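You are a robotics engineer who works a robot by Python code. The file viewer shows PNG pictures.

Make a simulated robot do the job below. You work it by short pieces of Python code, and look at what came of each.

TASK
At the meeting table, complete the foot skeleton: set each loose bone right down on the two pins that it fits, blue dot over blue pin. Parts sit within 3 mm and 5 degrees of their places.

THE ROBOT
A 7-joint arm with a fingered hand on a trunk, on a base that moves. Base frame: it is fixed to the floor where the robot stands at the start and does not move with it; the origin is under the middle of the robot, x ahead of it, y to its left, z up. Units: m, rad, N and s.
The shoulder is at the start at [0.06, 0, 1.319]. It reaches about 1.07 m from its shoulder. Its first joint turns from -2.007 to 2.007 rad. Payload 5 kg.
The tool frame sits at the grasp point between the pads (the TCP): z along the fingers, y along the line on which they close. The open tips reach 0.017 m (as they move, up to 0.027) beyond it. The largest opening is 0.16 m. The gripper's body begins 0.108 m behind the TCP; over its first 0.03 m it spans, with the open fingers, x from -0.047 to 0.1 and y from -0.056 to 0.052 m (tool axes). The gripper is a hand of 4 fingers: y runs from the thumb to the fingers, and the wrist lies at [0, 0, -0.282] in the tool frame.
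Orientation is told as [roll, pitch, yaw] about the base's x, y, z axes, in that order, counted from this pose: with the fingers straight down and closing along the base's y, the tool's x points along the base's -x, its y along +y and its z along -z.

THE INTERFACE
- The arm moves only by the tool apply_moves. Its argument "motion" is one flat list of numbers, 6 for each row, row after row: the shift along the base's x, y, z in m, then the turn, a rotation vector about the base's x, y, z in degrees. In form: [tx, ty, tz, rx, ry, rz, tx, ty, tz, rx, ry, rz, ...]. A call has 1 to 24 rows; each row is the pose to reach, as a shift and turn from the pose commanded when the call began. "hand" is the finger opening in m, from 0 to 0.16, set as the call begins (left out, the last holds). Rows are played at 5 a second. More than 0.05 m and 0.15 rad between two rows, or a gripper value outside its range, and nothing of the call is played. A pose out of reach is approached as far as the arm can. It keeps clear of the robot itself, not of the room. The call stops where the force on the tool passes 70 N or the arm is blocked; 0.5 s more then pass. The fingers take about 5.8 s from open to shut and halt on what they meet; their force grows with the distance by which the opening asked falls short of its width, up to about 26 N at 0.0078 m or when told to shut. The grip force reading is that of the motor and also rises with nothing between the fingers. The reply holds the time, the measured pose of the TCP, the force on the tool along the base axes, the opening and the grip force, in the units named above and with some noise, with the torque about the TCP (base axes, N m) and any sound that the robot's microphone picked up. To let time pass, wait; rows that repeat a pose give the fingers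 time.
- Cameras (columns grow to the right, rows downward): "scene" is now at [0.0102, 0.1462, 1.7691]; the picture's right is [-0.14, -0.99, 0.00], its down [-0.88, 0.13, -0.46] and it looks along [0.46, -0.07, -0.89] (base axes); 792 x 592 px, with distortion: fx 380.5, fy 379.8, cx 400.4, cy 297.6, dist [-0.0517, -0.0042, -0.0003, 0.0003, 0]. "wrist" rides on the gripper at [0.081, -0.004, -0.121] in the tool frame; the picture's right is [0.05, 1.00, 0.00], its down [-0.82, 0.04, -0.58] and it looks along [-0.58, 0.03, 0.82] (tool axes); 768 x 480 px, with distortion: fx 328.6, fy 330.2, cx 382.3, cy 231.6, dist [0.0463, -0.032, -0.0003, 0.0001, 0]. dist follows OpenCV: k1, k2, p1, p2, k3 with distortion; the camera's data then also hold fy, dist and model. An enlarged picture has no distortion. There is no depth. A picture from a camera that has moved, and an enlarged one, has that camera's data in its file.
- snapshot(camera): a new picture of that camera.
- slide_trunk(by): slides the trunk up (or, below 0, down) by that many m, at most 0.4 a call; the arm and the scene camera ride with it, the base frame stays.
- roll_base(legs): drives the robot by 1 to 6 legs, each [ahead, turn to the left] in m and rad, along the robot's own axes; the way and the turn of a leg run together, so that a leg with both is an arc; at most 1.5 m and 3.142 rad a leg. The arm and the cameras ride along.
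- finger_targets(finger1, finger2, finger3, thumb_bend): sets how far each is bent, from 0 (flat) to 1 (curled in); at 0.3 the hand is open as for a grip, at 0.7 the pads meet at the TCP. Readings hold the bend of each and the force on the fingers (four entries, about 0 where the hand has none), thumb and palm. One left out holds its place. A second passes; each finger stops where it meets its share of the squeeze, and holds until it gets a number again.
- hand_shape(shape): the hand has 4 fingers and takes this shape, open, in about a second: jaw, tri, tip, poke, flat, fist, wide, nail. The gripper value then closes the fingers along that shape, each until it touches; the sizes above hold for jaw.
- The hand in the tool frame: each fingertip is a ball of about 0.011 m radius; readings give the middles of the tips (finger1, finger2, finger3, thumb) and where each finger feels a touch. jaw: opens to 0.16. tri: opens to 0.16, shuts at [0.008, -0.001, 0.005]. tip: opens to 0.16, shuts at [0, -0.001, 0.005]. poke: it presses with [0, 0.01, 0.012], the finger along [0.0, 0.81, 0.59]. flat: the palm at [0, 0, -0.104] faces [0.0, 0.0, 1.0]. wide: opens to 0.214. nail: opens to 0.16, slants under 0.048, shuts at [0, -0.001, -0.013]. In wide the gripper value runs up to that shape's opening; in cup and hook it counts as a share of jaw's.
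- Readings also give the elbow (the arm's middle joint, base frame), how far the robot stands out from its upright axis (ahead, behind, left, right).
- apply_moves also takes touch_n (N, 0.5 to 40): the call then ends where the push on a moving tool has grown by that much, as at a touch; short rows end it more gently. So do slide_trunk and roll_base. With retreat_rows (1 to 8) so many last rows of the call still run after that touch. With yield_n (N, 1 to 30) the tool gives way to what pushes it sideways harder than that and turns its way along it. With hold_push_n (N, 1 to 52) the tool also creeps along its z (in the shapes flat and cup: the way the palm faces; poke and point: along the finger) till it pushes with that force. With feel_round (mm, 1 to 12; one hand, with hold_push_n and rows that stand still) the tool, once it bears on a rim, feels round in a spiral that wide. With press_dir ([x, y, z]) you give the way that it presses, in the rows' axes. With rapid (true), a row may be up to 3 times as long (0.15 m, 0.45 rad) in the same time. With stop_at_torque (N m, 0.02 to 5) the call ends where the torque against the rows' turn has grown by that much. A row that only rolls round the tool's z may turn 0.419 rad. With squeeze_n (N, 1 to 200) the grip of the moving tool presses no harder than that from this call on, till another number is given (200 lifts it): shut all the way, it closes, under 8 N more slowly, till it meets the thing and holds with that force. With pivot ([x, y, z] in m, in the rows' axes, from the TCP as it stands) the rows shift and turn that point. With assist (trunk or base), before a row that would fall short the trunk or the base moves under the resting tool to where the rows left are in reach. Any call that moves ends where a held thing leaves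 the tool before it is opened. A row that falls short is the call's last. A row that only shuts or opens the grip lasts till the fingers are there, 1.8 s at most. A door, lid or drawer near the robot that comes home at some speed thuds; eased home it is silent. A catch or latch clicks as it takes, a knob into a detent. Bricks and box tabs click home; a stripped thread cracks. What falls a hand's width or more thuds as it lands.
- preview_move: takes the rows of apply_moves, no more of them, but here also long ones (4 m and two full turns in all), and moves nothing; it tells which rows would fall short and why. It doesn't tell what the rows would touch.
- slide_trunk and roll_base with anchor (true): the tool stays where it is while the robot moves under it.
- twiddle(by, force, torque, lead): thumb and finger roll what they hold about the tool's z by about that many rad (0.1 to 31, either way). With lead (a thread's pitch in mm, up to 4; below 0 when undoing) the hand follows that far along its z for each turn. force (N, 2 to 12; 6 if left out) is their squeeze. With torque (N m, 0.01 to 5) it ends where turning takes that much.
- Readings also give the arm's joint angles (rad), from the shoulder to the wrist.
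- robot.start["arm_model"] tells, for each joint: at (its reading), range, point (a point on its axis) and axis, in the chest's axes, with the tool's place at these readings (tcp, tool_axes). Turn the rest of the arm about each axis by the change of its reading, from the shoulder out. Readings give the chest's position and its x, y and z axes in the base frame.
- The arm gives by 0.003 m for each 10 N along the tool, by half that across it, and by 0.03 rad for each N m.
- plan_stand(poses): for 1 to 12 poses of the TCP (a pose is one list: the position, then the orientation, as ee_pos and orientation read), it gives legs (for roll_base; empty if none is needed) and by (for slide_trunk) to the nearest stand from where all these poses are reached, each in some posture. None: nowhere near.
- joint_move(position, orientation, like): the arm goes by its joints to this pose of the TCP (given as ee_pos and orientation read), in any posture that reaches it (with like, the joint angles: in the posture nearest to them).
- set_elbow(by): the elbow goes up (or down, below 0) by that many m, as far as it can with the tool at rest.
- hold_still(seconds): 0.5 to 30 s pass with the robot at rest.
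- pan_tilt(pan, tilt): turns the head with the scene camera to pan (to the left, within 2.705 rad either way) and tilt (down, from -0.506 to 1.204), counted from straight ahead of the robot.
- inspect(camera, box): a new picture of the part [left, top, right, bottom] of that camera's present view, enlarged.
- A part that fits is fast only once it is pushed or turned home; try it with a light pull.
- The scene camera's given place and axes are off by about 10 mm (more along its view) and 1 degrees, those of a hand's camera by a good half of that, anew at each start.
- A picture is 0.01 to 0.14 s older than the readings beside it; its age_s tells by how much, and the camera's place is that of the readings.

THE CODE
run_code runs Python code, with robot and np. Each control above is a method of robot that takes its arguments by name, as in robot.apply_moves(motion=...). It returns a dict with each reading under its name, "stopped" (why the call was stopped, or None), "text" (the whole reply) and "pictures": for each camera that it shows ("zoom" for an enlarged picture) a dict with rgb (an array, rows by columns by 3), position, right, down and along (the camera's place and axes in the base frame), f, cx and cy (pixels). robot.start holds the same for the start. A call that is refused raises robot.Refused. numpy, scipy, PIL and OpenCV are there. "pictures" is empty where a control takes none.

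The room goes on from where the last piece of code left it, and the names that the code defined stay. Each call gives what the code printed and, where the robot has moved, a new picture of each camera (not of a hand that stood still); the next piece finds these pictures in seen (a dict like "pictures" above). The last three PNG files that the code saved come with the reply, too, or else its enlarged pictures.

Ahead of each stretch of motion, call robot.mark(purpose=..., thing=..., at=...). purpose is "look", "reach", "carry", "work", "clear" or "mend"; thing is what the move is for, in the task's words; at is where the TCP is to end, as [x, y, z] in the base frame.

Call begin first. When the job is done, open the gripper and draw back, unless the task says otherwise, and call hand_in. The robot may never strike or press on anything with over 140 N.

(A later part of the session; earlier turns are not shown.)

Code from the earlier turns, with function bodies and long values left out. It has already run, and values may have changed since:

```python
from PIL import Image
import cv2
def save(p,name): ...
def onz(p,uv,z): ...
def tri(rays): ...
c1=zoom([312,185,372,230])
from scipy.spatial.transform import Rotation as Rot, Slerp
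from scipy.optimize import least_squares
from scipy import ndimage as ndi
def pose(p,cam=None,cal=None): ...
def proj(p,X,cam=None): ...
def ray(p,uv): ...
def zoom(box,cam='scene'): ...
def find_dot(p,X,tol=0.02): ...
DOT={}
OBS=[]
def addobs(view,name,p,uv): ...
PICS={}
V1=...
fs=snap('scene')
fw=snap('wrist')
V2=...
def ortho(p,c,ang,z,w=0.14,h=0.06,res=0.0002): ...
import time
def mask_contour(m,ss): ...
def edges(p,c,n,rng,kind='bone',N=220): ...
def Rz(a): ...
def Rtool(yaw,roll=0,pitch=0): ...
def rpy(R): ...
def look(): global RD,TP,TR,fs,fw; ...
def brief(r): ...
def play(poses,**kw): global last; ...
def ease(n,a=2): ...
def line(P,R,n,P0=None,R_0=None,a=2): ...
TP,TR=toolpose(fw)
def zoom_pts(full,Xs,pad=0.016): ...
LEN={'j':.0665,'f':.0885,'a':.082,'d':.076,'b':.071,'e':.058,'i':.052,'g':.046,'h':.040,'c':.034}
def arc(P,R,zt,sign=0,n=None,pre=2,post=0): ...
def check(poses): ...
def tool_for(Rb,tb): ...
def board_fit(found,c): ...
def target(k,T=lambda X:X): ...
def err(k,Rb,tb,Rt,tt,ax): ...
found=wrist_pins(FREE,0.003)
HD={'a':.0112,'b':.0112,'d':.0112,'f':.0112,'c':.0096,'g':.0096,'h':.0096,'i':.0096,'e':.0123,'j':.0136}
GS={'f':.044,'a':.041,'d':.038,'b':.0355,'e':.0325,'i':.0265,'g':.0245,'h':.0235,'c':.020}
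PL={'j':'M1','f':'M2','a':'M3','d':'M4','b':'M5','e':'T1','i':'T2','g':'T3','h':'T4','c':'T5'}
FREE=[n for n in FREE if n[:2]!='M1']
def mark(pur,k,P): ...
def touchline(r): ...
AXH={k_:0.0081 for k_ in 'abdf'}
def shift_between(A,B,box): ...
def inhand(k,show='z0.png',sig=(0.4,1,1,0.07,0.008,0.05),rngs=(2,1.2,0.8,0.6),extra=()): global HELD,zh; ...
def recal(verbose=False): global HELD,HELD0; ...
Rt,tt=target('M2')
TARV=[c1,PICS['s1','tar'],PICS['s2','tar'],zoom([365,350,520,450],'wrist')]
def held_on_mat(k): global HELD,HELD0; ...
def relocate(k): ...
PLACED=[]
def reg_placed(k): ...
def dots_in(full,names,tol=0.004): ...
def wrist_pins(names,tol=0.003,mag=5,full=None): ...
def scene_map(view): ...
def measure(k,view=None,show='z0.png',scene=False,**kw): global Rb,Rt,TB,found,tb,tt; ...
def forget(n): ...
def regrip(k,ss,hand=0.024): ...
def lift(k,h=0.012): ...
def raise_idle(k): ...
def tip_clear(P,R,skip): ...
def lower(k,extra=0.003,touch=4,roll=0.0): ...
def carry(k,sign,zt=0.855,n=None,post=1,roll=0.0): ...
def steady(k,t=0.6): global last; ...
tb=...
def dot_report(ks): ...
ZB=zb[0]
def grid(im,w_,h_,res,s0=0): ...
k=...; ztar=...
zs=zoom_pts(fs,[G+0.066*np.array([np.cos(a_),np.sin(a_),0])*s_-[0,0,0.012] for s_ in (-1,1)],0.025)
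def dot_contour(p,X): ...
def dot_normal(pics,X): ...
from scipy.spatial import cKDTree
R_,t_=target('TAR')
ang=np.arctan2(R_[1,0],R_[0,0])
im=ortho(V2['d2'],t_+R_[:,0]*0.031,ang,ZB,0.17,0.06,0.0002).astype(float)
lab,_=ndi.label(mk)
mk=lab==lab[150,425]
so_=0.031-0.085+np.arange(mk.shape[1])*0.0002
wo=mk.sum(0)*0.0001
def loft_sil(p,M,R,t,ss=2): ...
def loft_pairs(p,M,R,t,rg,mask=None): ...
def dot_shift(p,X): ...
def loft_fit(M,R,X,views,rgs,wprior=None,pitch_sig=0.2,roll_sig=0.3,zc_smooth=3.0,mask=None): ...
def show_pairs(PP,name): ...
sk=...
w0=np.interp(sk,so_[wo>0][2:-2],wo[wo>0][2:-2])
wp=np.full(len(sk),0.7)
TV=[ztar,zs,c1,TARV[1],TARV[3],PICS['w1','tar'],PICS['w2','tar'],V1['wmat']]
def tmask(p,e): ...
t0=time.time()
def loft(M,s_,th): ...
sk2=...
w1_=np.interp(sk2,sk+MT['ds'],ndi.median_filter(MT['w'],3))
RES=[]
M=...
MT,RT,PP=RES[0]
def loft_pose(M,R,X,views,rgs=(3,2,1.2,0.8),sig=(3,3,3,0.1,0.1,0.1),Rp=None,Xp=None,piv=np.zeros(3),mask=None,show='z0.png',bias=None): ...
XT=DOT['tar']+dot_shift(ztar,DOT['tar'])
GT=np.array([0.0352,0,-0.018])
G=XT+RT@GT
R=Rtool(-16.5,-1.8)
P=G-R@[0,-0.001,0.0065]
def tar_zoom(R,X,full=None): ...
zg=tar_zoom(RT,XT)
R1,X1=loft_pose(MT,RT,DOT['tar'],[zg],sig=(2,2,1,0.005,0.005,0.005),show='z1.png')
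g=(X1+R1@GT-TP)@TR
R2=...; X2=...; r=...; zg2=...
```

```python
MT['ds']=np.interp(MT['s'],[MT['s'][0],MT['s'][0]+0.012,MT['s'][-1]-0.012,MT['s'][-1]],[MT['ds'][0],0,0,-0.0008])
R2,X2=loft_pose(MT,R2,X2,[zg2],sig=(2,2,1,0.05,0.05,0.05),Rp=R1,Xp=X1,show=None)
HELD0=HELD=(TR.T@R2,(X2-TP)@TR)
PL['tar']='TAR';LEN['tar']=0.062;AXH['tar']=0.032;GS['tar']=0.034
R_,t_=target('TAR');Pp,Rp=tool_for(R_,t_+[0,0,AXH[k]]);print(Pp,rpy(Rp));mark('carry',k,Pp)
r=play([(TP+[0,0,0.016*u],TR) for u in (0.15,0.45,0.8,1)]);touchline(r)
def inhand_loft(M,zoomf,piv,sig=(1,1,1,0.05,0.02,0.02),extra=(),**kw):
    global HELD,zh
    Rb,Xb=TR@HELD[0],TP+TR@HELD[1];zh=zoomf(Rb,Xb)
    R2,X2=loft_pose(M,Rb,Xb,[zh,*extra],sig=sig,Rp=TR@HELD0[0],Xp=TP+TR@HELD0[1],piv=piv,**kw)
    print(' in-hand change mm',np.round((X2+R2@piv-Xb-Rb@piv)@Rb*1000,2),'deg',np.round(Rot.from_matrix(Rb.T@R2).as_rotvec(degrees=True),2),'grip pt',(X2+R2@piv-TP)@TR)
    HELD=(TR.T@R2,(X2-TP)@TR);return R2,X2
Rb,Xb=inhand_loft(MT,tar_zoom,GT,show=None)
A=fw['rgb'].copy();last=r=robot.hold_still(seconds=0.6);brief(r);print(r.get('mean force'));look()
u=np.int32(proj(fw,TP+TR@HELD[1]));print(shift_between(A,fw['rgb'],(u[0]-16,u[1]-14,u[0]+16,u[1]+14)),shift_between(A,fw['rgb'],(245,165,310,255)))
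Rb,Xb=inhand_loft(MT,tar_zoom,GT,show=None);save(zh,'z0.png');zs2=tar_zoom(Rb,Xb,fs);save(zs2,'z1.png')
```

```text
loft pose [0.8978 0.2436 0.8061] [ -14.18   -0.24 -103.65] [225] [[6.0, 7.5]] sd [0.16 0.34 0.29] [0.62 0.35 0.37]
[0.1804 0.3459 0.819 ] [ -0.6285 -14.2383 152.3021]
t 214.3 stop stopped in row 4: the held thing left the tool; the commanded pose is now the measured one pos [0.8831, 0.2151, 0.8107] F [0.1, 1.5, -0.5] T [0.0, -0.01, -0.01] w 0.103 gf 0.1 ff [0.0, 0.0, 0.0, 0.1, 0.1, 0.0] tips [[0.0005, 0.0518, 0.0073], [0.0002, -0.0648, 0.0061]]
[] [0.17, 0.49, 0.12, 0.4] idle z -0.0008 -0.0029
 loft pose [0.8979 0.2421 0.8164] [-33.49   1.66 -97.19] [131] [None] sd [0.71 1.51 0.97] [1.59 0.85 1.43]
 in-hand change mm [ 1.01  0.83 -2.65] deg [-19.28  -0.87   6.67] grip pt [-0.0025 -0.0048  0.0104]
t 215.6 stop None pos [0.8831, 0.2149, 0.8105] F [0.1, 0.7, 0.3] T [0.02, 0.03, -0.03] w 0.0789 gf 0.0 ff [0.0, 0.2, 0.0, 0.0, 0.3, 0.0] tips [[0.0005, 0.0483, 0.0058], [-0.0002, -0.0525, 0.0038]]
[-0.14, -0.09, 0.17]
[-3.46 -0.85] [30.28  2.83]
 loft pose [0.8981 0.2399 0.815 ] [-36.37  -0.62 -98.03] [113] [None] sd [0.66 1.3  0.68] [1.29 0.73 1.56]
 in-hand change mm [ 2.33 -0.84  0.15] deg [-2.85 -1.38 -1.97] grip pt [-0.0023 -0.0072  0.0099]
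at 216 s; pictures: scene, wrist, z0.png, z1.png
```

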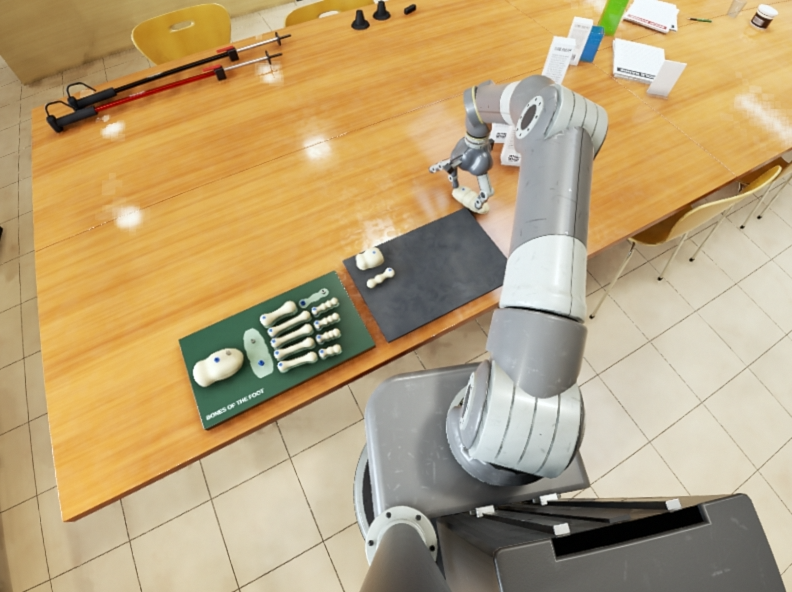

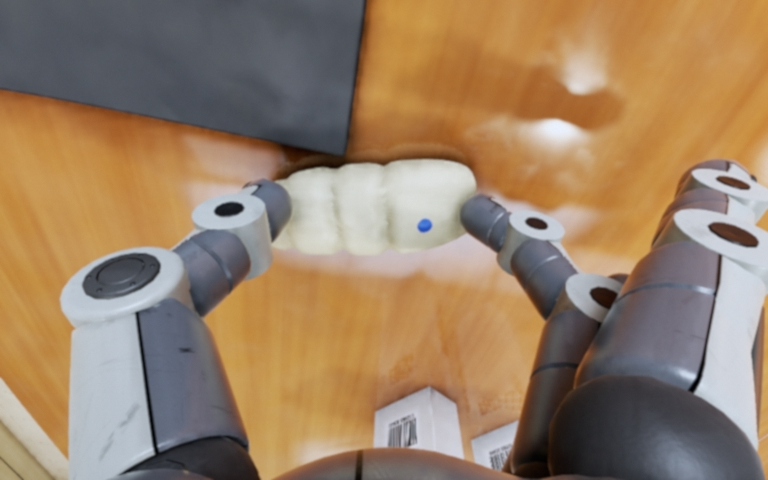

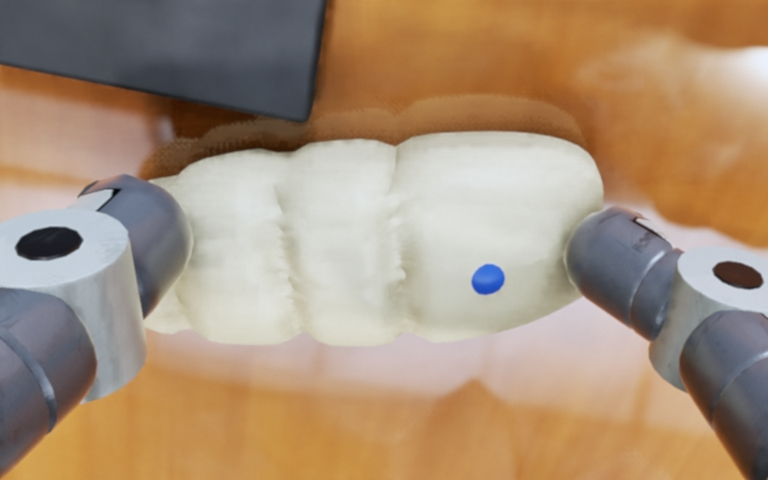

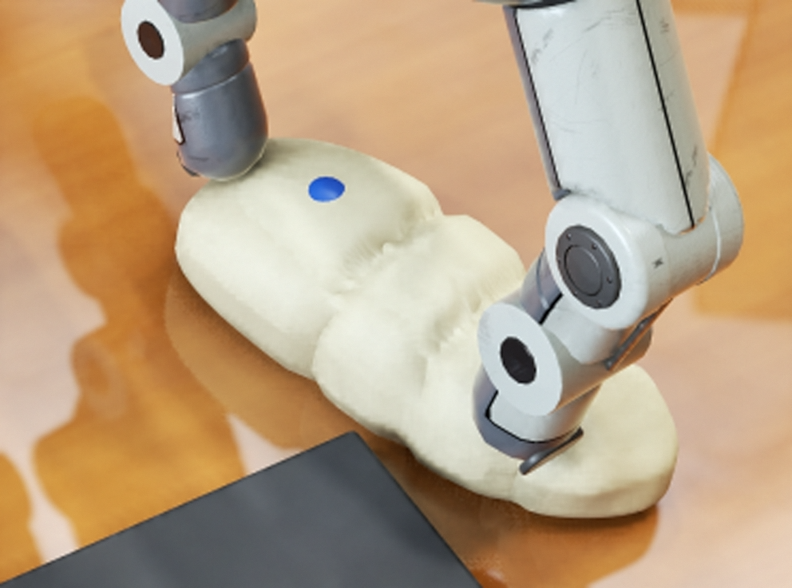

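```python
mark('mend',k,[0.89,0.205,0.791])
r=play([(TP+[0,0,0.002],TR),(TP+[0,0,0.004],TR)]+[(TP+[0,0,0.004]+np.array([0.008,-0.011,0])*u,TR) for u in ease(10)],hand=0.152);touchline(r)
zf=zoom([235,125,515,300],'wrist');save(zf,'z0.png')
zs3=zoom_pts(fs,[[0.905,0.265,0.785],[0.88,0.14,0.785]],0.025);save(zs3,'z1.png')
Xg=onz(fw,(424,226),0.804)
f1=find_dot(zf,Xg,0.03);f2=find_dot(zs3,Xg,0.03);print(f1,f2);XF,dd=tri([ray(zf,f1[0]),ray(zs3,f2[0])]);print(XF,dd)
```

```text
t 218.3 stop None pos [0.8909, 0.2055, 0.8144] F [-0.6, -0.9, 0.6] T [0.0, -0.02, 0.02] w 0.1516 gf 0.0 ff [0.1, 0.0, 0.0, 0.0, 0.1, 0.1] tips [[0.0003, 0.0875, 0.0062], [0.0005, -0.0889, 0.0045]]
[] [0.02, 0.32, 0.01, 0.32] idle z -0.014 -0.0149
(array([567.5939, 217.2288]), array([7. , 8.1])) (array([295.8684, 154.5722]), array([6.9, 8.4]))
[0.8995 0.234  0.8009] [np.float64(0.00016709661267880636), np.float64(0.00016709661267882286)]
at 218 s; pictures: scene, wrist, z0.png, z1.png
```

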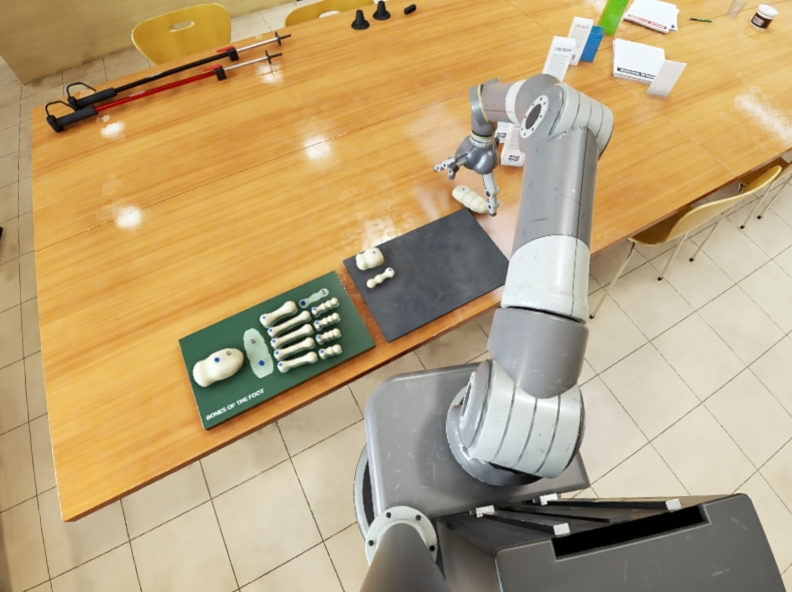

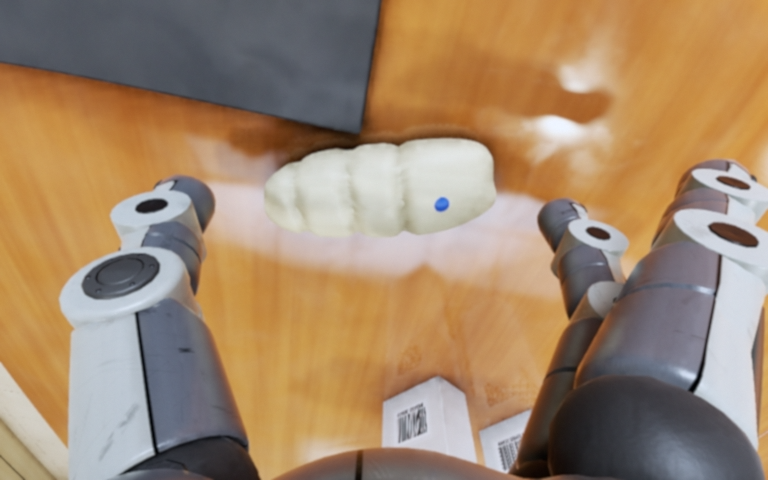

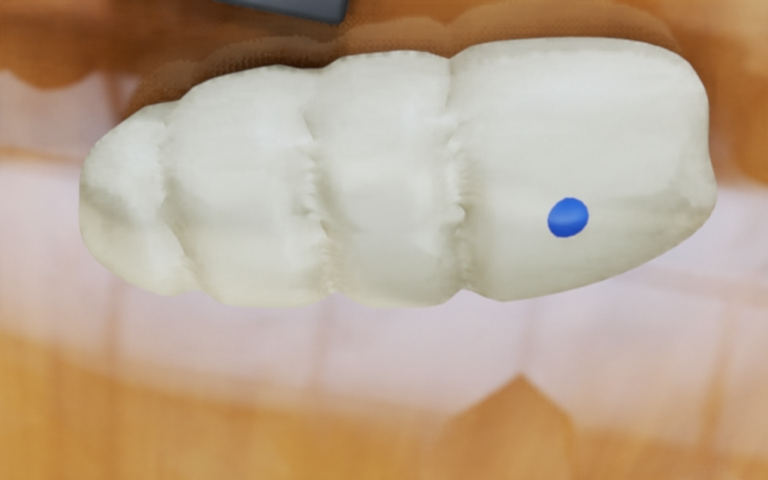

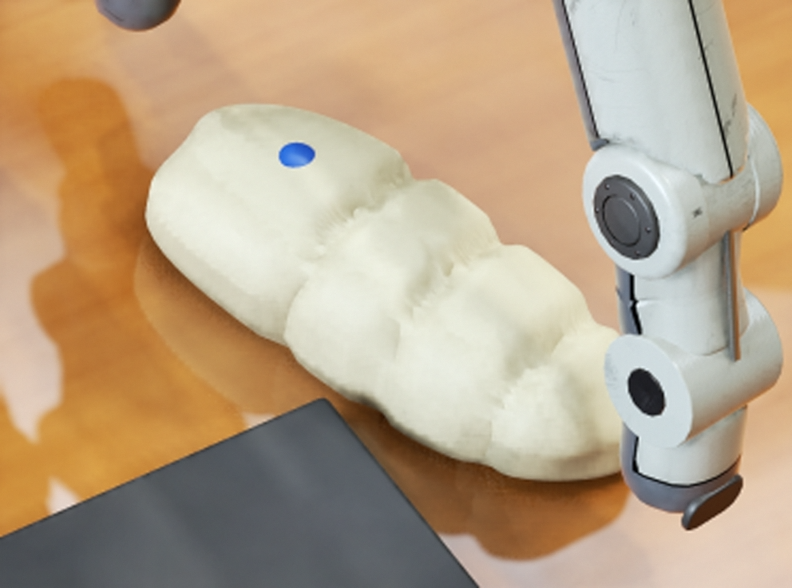

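```python
n_,rr_,sd_=dot_normal([zf,zs3],XF);print('dot normal in bone axes',n_@Rz(np.radians(-97)),rr_)
RF,X1=loft_pose(MT,Rz(np.radians(-97)),XF,[zf,zs3],rgs=(4,3,2,1.2,0.8),sig=(1,1,1,0.2,0.1,0.1),show=None)
def moved(p,Ra,Xa,Rb,Xb):
    # picture of the thing in pose a, as if taken of it in pose b
    Q=Rb@Ra.T;q={k_:v for k_,v in p.items()};q['position']=Xb+Q@(np.array(p['position'])-Xa)
    for a in('right','down','along'): q[a]=Q@np.array(p[a])
    return q
Rflat=Rz(np.arctan2(RF[1,0],RF[0,0]));Rtilt=RT@RF.T@Rflat;print('tilted pose',Rot.from_matrix(Rtilt).as_euler('xyz',degrees=True))
Mx=dict(MT,cut=-0.030,n=np.array([2.6,2.5]))
for it in range(3):
    old=[ztar,zs,c1,TARV[3],PICS['w1','tar'],PICS['w2','tar'],zg]
    mv=[moved(p,Rtilt,DOT['tar'],Rflat,XF) for p in old]
    tm=lambda p,e:(e[:,0]<638) if p is mv[3] else ((e[:,0]<595) if p is zs3 else np.ones(len(e),bool))
    Mx,Rn,PP=loft_fit(Mx,Rflat,XF,[zf,zs3]+mv,[2.5,1.5,1],(np.interp(sk2,sk,w0),np.where((sk2>-0.02)&(sk2<0.07),0.15,0.02)),mask=tm,zc_smooth=1.0,pitch_sig=0.0002,roll_sig=0.0002)
    Rflat,_=loft_pose(Mx,Rn,XF,[zf,zs3],rgs=(2,1),sig=(.3,.3,.3,0.0005,0.0005,0.1),show=None,mask=tm)
    ov=[dict(p,position=p['position']-dot_shift(p,DOT['tar'])) for p in old]
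    Rtilt,_=loft_pose(Mx,Rtilt,DOT['tar'],ov,rgs=(2,1),sig=(.3,.3,.3,0.1,0.1,0.1),show=None,mask=lambda p,e:(e[:,0]<638) if p is ov[3] else np.ones(len(e),bool))
print(np.round(np.c_[sk2+Mx['ds'],Mx['w'],Mx['h'],Mx['zc']]*1000,1).tolist());show_pairs(PP[:6],'z0.png')
print('table z',tri([ray(zf,(343,24)),ray(zs3,(325,399))]))
```

```text
dot normal in bone axes [-0.1753 -0.0595  0.9827] [3.8041 3.9106]
 loft pose [0.8996 0.2341 0.8007] [ -1.87  -0.46 -97.36] [189, 230] [[7.1, 8.2], [6.9, 8.4]] sd [0.14 0.24 0.28] [0.5  0.33 0.25]
tilted pose [ -12.6484   -1.2874 -106.6818]
rpy [ -0.3715  -0.0042 -97.1032] n [2.4293 2.6586] ends [0.5031 0.6571] med [0.16, 0.12, 0.17, 0.15, 0.16, 0.2, 0.16, 0.1, 0.12] cost 42.4
 loft pose [0.8995 0.234  0.8008] [ -0.37  -0.   -97.17] [200, 221] [[7.1, 8.2], [6.9, 8.4]] sd [0.1  0.14 0.19] [0.03 0.03 0.16]
 loft pose [0.8975 0.2466 0.806 ] [ -13.2    -1.27 -106.37] [228, 270, 267, 213, 191, 179, 221] [[6.5, 7.6], [5.6, 7.9], [5.6, 7.6], [3.8, 7.1], [5.4, 8.6], [4.7, 9.0], [5.9, 7.6]] sd [0.06 0.07 0.05] [0.19 0.09 0.12]
rpy [ -0.4011  -0.0102 -97.0888] n [2.4324 2.6736] ends [0.5073 0.5243] med [0.18, 0.11, 0.17, 0.14, 0.17, 0.18, 0.15, 0.09, 0.13] cost 39.5
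 loft pose [0.8995 0.234  0.8008] [ -0.4   -0.01 -97.1 ] [201, 223] [[7.1, 8.2], [6.9, 8.4]] sd [0.09 0.13 0.18] [0.03 0.03 0.16]
 loft pose [0.8975 0.2466 0.806 ] [ -13.37   -1.31 -106.28] [230, 267, 265, 213, 191, 179, 223] [[6.5, 7.6], [5.6, 7.9], [5.6, 7.6], [3.8, 7.1], [5.4, 8.6], [4.7, 9.0], [5.9, 7.6]] sd [0.06 0.07 0.05] [0.19 0.09 0.12]
rpy [ -0.4147  -0.0192 -96.9861] n [2.4331 2.6891] ends [0.5023 0.4457] med [0.19, 0.11, 0.17, 0.15, 0.15, 0.19, 0.14, 0.09, 0.12] cost 38.7
 loft pose [0.8994 0.234  0.8009] [ -0.42  -0.02 -97.01] [202, 222] [[7.1, 8.2], [6.9, 8.4]] sd [0.09 0.13 0.18] [0.03 0.03 0.16]
 loft pose [0.8975 0.2466 0.806 ] [ -13.48   -1.35 -106.16] [231, 268, 264, 211, 191, 179, 223] [[6.5, 7.6], [5.6, 7.9], [5.6, 7.6], [3.8, 7.1], [5.4, 8.6], [4.7, 9.0], [5.9, 7.6]] sd [0.06 0.07 0.05] [0.19 0.09 0.12]
[[-27.5, 9.0, 6.5, -20.7], [-26.5, 15.4, 10.9, -20.6], [-24.6, 18.1, 12.4, -20.4], [-21.7, 20.1, 14.4, -20.1], [-17.9, 21.7, 14.5, -19.8], [-13.0, 22.9, 16.6, -19.4], [-7.0, 24.1, 17.9, -18.9], [0.0, 25.0, 18.7, -18.4], [6.0, 25.4, 19.3, -18.1], [12.0, 25.2, 20.2, -18.2], [15.0, 24.6, 19.7, -18.5], [17.5, 23.8, 18.3, -18.8], [20.0, 23.1, 17.4, -18.9], [22.5, 24.1, 18.6, -18.8], [25.0, 24.8, 20.4, -18.6], [29.0, 25.2, 20.7, -18.4], [34.0, 24.9, 21.0, -18.9], [39.0, 24.3, 21.5, -19.4], [42.0, 23.5, 20.1, -19.7], [44.0, 22.6, 18.7, -19.8], [46.0, 22.6, 18.2, -19.8], [48.0, 22.5, 19.1, -19.8], [50.5, 23.3, 21.0, -19.8], [53.0, 23.1, 21.7, -19.8], [57.0, 22.9, 21.4, -19.7], [62.0, 22.3, 20.9, -19.6], [67.0, 21.4, 20.3, -19.4], [70.0, 20.7, 18.0, -19.3], [72.5, 19.7, 15.7, -19.1], [75.0, 19.7, 15.2, -18.8], [78.0, 19.7, 15.5, -18.3], [81.0, 19.0, 15.1, -17.9], [85.0, 16.9, 13.7, -17.7], [89.1, 13.7, 11.8, -18.0], [92.3, 11.0, 10.2, -18.3], [94.9, 7.9, 8.0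, -19.3], [96.4, 5.4, 5.8, -20.0], [97.4, 3.0, 3.3, -20.5]]
table z (array([0.8642, 0.1997, 0.7766]), [np.float64(2.704794411850385e-05), np.float64(2.7047944118569338e-05)])
at 218 s; pictures: z0.png
```

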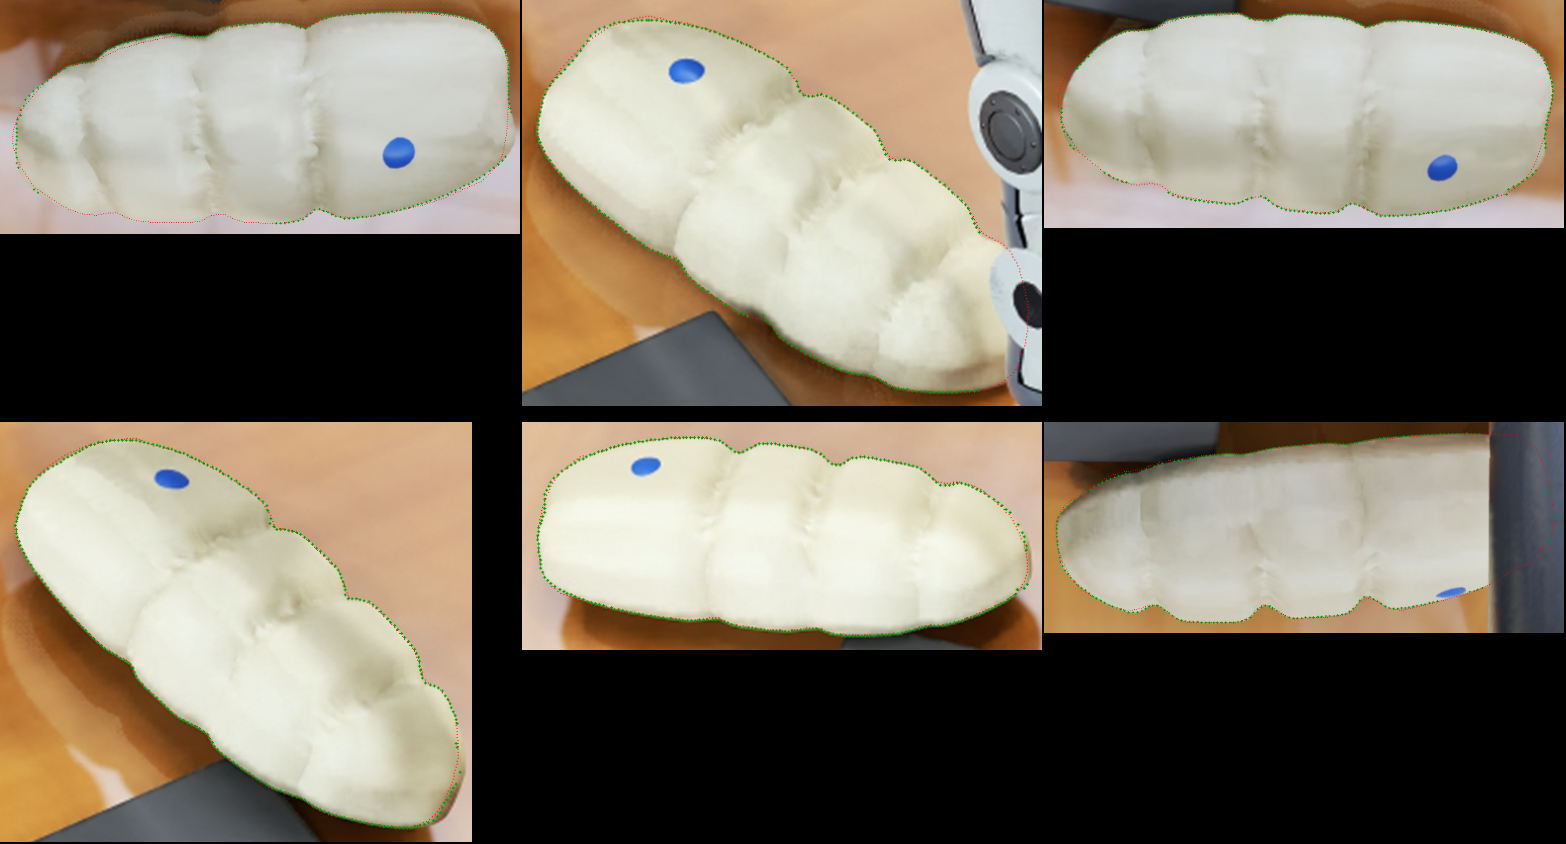

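```python
MT=Mx;Rflat=Rz(np.radians(-97.1));XT=XF+dot_shift(zf,XF);GT=np.array([0.0345,0,-0.021])
G=XT+Rflat@GT;R=Rtool(-7.1,-0.5);P=G-R@[0,-0.0013,0.008];P[2]=0.790;print(P)
mark('mend',k,P);P1=P+[0,0,0.004]
r=play(line(P1,R,5,a=0)+[(P1-[0,0,0.0011*i],R) for i in range(1,10)],touch_n=3,hand=0.144);touchline(r)
zg=tar_zoom(Rflat,XT);R1,X1=loft_pose(MT,Rflat,XF,[zg],sig=(2,2,1,0.002,0.002,0.005),show=None);g=(X1+R1@GT-TP)@TR;print('grip pt in tool',g)
if abs(g[0])<0.002 and abs(g[1]+0.001)<0.0025 and g[2]<0.013:
    r=play([(TP,TR)]*3,hand=0.0,squeeze_n=6,hold_push_n=3);touchline(r);print(r.get('mean force'))
    zg2=tar_zoom(Rflat,XT);R2,X2=loft_pose(MT,R1,X1,[zg2],sig=(2,2,1,0.002,0.002,0.05),show=None);print('grip pt in tool',(X2+R2@GT-TP)@TR)
    save(zg2,'z0.png');save(tar_zoom(R2,X2,fs),'z1.png')
```

```text
[0.8955 0.2011 0.79  ]
t 221.7 stop stopped in row 14: the force on the tool changed by as much as was asked; the commanded pose now lies on the row's line, as far along as the tool got pos [0.8945, 0.2, 0.7865] F [-0.6, -0.3, 1.1] T [0.04, -0.05, 0.01] w 0.1439 gf 0.1 ff [0.0, 0.4, 0.1, 0.0, 0.2, 0.0] tips [[0.0003, 0.0819, 0.006], [0.0, -0.0857, 0.0048]]
['touch: [-, [-0.0024, 0.0859, 0.0158], -, -]'] [0.02, 0.34, 0.01, 0.34] idle z -0.0152 -0.0149
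 loft pose [0.8987 0.2334 0.8022] [ -0.01  -0.03 -97.07] [207] [[7.1, 8.3]] sd [0.14 0.2  0.31] [0.12 0.12 0.16]
grip pt in tool [ 0.0009 -0.0006  0.0059]
t 224.2 stop None pos [0.8939, 0.2009, 0.7861] F [1.0, 1.3, 2.7] T [0.34, -0.07, -0.05] w 0.1212 gf 5.9 ff [0.0, 8.8, 0.0, 0.0, 4.5, 0.0] tips [[-0.0002, 0.0712, 0.0053], [0.0001, -0.0753, 0.0042]]
['touch: [-, [-0.0012, 0.0689, 0.0107], -, [-0.0022, -0.064, 0.006]]'] [0.18, 0.4, 0.2, 0.39] idle z -0.0015 0.0
[0.62, 1.22, 3.43]
 loft pose [0.8981 0.2333 0.8023] [ -0.02  -0.05 -97.01] [218] [[7.1, 8.2]] sd [0.14 0.2  0.3 ] [0.11 0.11 0.18]
grip pt in tool [ 0.0011 -0.0011  0.0066]
at 224 s; pictures: scene, wrist, z0.png, z1.png
```

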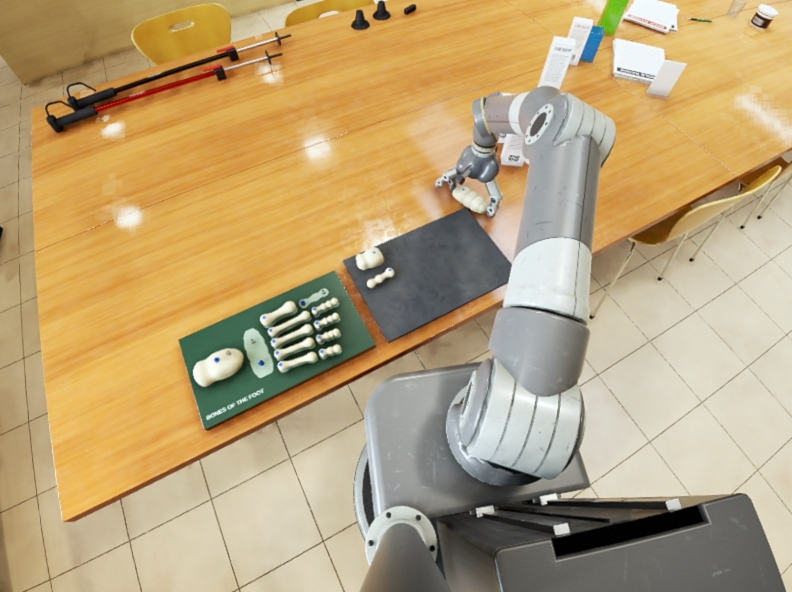

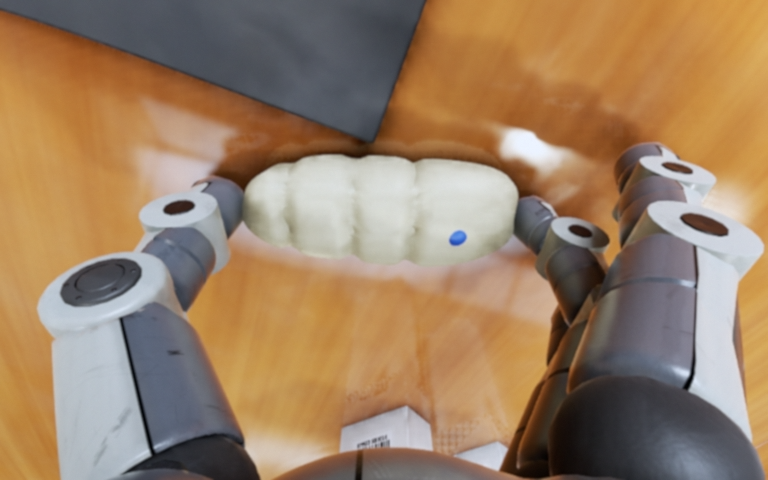

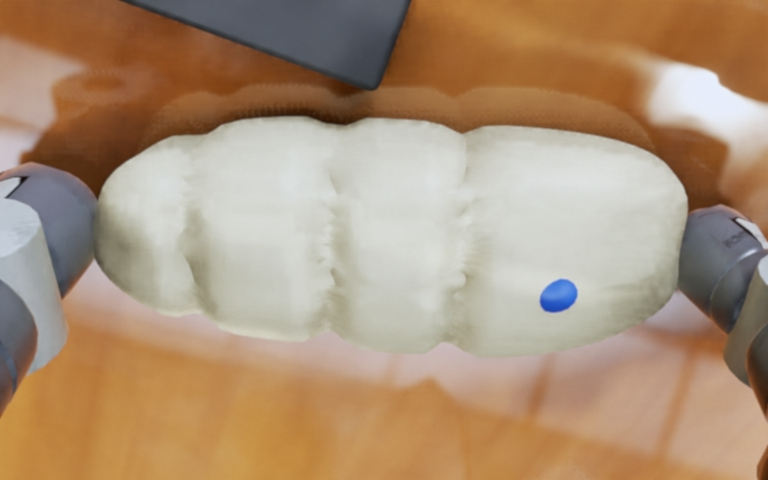

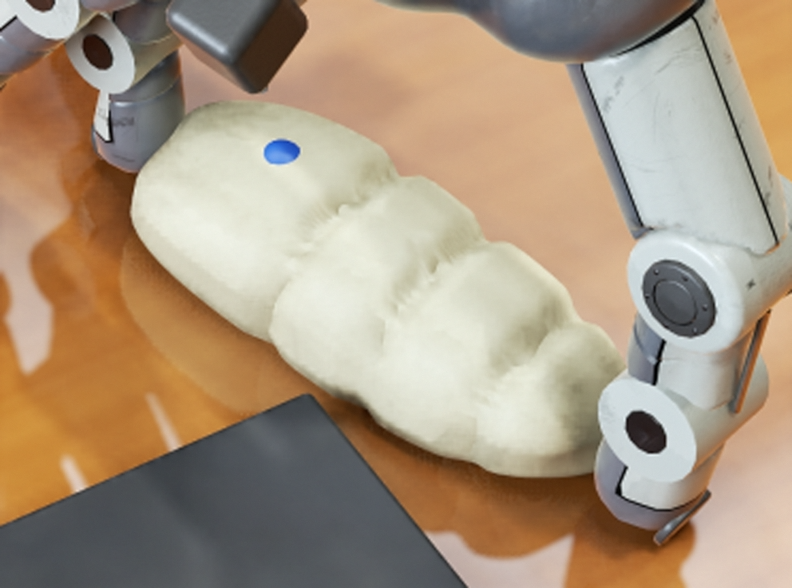

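```python
HELD0=HELD=(TR.T@R2,(X2-TP)@TR);AXH['tar']=0.0305
R_,t_=target('TAR');Pp,Rp=tool_for(R_,t_+[0,0,AXH[k]]);print(Pp,rpy(Rp));mark('carry',k,Pp)
r=play([(TP+[0,0,0.012*u],TR) for u in (0.15,0.45,0.8,1)]);touchline(r)
if r['stopped'] is None:
    Rb,Xb=inhand_loft(MT,tar_zoom,GT,show=None)
    A=fw['rgb'].copy();last=r=robot.hold_still(seconds=0.6);brief(r);touchline(r);print(r.get('mean force'));look()
    u=np.int32(proj(fw,TP+TR@HELD[1]));print(shift_between(A,fw['rgb'],(u[0]-16,u[1]-14,u[0]+16,u[1]+14)),shift_between(A,fw['rgb'],(245,160,310,255)))
    Rb,Xb=inhand_loft(MT,tar_zoom,GT,show=None);save(zh,'z0.png')
else: r=play([(TP,TR)],hand=0.145)
```

```text
[0.1768 0.3501 0.8144] [  0.0106  -0.0733 155.342 ]
t 225.4 stop None pos [0.8935, 0.1988, 0.798] F [0.8, 0.3, -0.6] T [0.04, 0.02, 0.0] w 0.1282 gf 6.5 ff [0.0, 5.3, 0.0, 0.0, 5.2, 0.1] tips [[-0.0008, 0.0697, 0.0062], [-0.0003, -0.076, 0.0049]]
['touch: [-, [-0.0004, 0.0624, 0.0059], -, [-0.0016, -0.0652, 0.0054]]'] [0.26, 0.4, 0.27, 0.36] idle z 0.0039 0.0053
 loft pose [0.8986 0.2321 0.8125] [ -0.93  -1.2  -97.04] [231] [[7.0, 8.2]] sd [0.19 0.3  0.38] [0.6  0.39 0.27]
 in-hand change mm [ 1.12 -0.06  0.37] deg [-0.88 -0.73 -0.11] grip pt [ 0.0012 -0.0022  0.0063]
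t 226.1 stop None pos [0.8935, 0.1988, 0.7978] F [-0.7, 1.3, -2.0] T [0.03, -0.02, 0.03] w 0.1282 gf 6.0 ff [0.1, 5.1, 0.0, 0.0, 5.3, 0.1] tips [[-0.0008, 0.0697, 0.0062], [-0.0003, -0.076, 0.0049]]
['touch: [-, [-0.0008, 0.0616, 0.0054], -, [-0.002, -0.0653, 0.0044]]'] [0.26, 0.4, 0.27, 0.36] idle z 0.0039 0.0053
[0.2, 0.35, -1.85]
[ 0.03 -0.01] [0.01 0.03]
 loft pose [0.8985 0.2322 0.8123] [ -1.02  -1.35 -97.09] [221] [[7.0, 8.2]] sd [0.19 0.3  0.37] [0.6  0.38 0.27]
 in-hand change mm [ 0.01 -0.    0.  ] deg [-0.07 -0.14 -0.04] grip pt [ 0.0012 -0.0023  0.0063]
at 226 s; pictures: scene, wrist, z0.png
```

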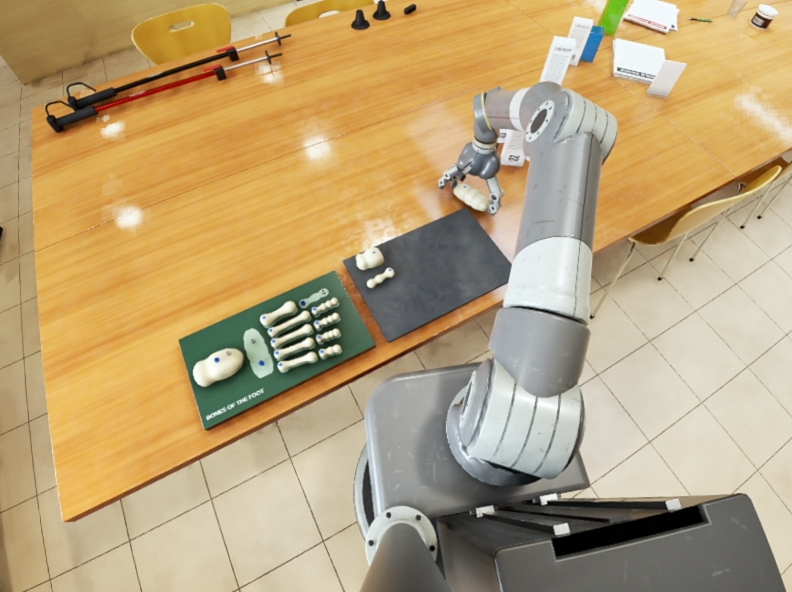

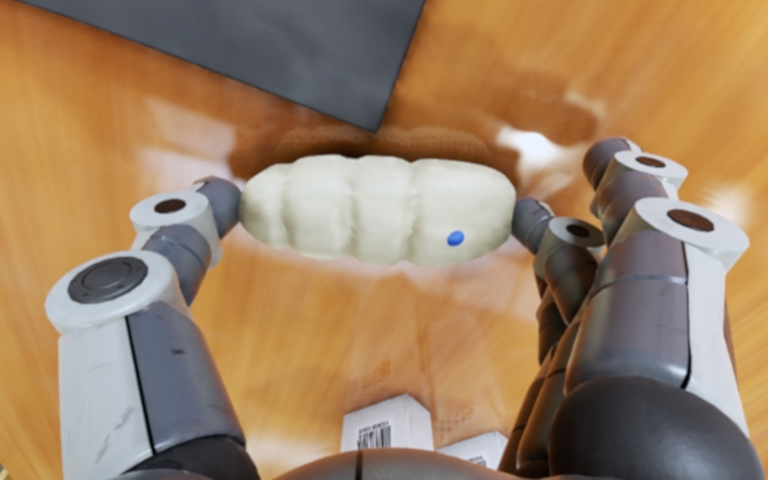

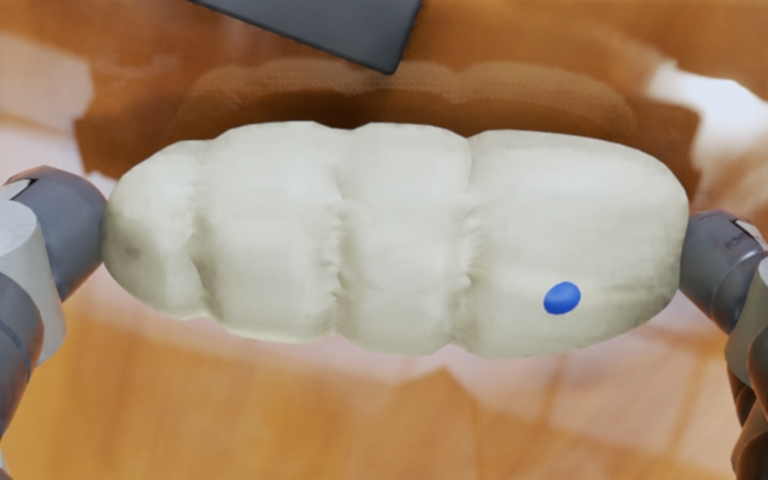

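```python
def nwrist(n): return sum(o['name']==n and o['cam']=='wrist' for o in OBS)
def tidy_map():
    for n in PLACED:
        if nwrist(n)==0: DOT[n]=target(PL[n[1:]])[1]+[0,0,AXH[n[1:]]+HD.get(n[1:],0)]
def measure_loft(k,M,zoomf,piv,view=None,scene=False,**kw):
    global Rb,tb,Rt,tt,found,TB
    tidy_map();found=wrist_pins(FREE,0.004)
    if view:
        T=board_fit(found,DOT[PL[k]+'b'])
        good={n:v for n,v in found.items() if np.linalg.norm(np.cross(T(DOT[n])-ray(v[0],v[1])[0],ray(v[0],v[1])[1]))<(0.002 if n[0]=='P' and nwrist(n)==0 else 0.0005)}
        if len(good)>=3:
            for n,v in good.items(): addobs(view,n,v[0],v[1])
            recal();found=good;tidy_map()
    Rb,tb=inhand_loft(M,zoomf,piv,**kw);TB=board_fit(found,DOT[PL[k]+'b']);Rt,tt=target(PL[k],TB);err(k,Rb,tb,Rt,tt,AXH[k])
R_,t_=target('TAR');P,R=tool_for(R_,t_+[0,0,AXH[k]+0.030])
poses=arc(P,R,0.862,+1,pre=1,post=0,n=23)
if 'every row is in reach' in check(poses):
    r=play(poses);touchline(r)
    if r['stopped'] is None:
        measure_loft(k,MT,tar_zoom,GT,'w24',sig=(1,1,0.7,0.02,0.01,0.02));save(tar_zoom(Rb,tb,fs),'z1.png')
```

```text
rows 24 max step 0.040 0.130
every row is in reach
fingertips at the last pose, as now bent (base frame): [[0.163, 0.25, 0.841], [0.146, 0.286, 0.839], [0.109, 0.276, 0.841], [0.207, 0.418, 0.838]]
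t 231.3 stop None pos [0.1741, 0.3486, 0.8415] F [0.1, -0.3, -1.6] T [-0.01, -0.04, -0.03] w 0.1282 gf 5.5 ff [0.0, 5.4, 0.1, 0.1, 5.3, 0.1] tips [[-0.0008, 0.0697, 0.0062], [-0.0003, -0.076, 0.0049]]
['touch: [-, [-0.0008, 0.0613, 0.0059], -, [-0.0019, -0.0657, 0.0051]]'] [0.26, 0.4, 0.27, 0.36] idle z 0.0039 0.0053
 board shift mm [ 0.02 -0.35 -0.14] deg 0.21 {'Pj': 0.03, 'Pf': 0.02, 'Pa': 0.09, 'Pd': 0.75, 'Pb': 0.23}
scene [-1.94 12.77 -9.13  6.55  3.55  1.05] [0.93 0.96 0.76 0.94 0.91 0.66]
wrist [ 0.76  3.22 -6.25  0.59  0.42 -5.43] [0.22 0.37 0.43 0.91 0.81 0.68] rms 0.052 gap res [ 0.8412 -0.1101] cam in tool [ 0.0823 -0.003  -0.1277]
 loft pose [0.1609 0.319  0.8562] [ 0.85  0.13 65.42] [242] [[7.2, 7.8]] sd [0.18 0.27 0.35] [0.5  0.38 0.26]
 in-hand change mm [0.04 0.22 0.03] deg [0.75 0.08 0.09] grip pt [ 0.001  -0.0023  0.0062]
 board shift mm [-0.06 -0.16 -0.02] deg 0.05 {'Pj': 0.03, 'Pf': 0.03, 'Pa': 0.01, 'Pd': 0.01, 'Pb': 0.0}
 hole-pin (along,side,up) mm [-1.39  3.09 27.48]
 hole-pin (along,side,up) mm [-1.39  3.01 27.33]
 rpy err [ 0.85  0.13 -0.07]
at 231 s; pictures: scene, wrist, z0.png, z1.png
```

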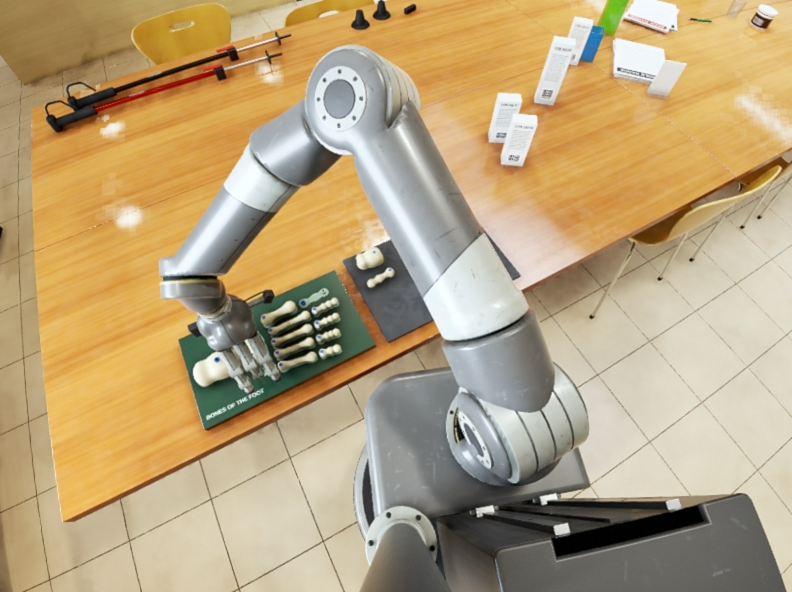

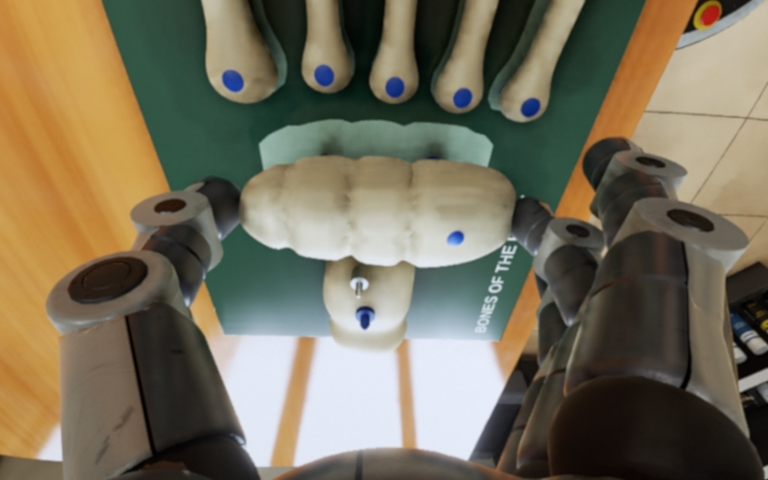

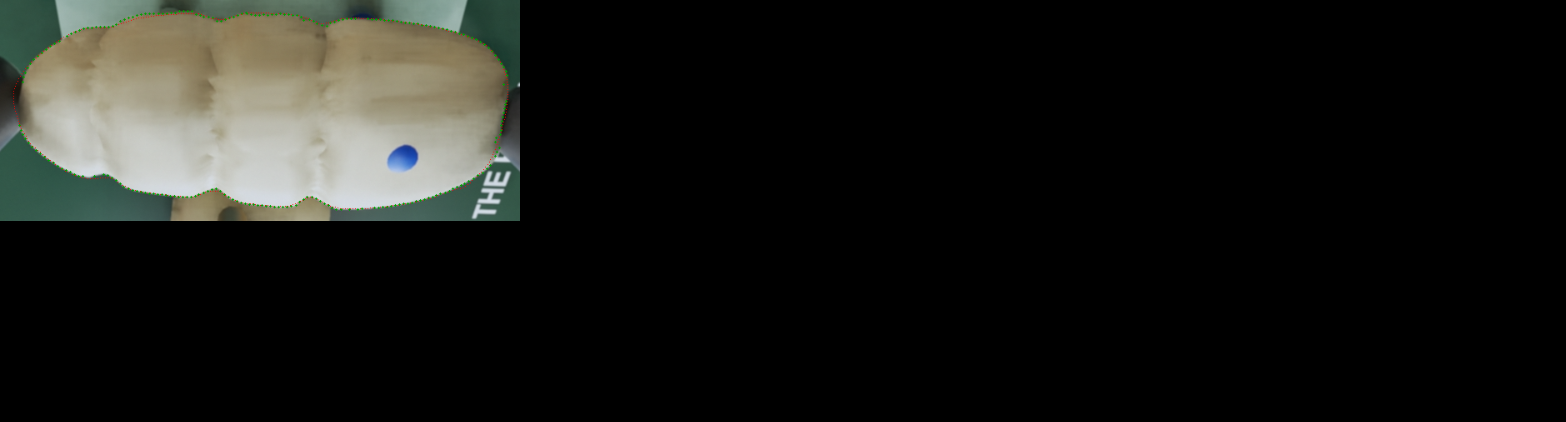

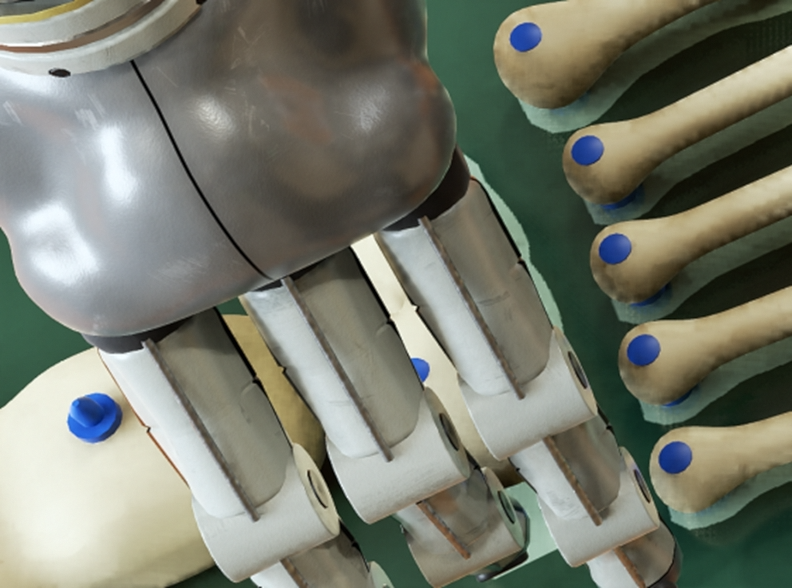

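```python
import inspect as _i
look()
save(fw,'w.png'); save(fs,'s.png')
print(TP, rpy(TR))
```

```text
[0.1732 0.3488 0.8415] [  0.9321  -1.124  155.3757]
at 231 s; pictures: w.png, s.png
```

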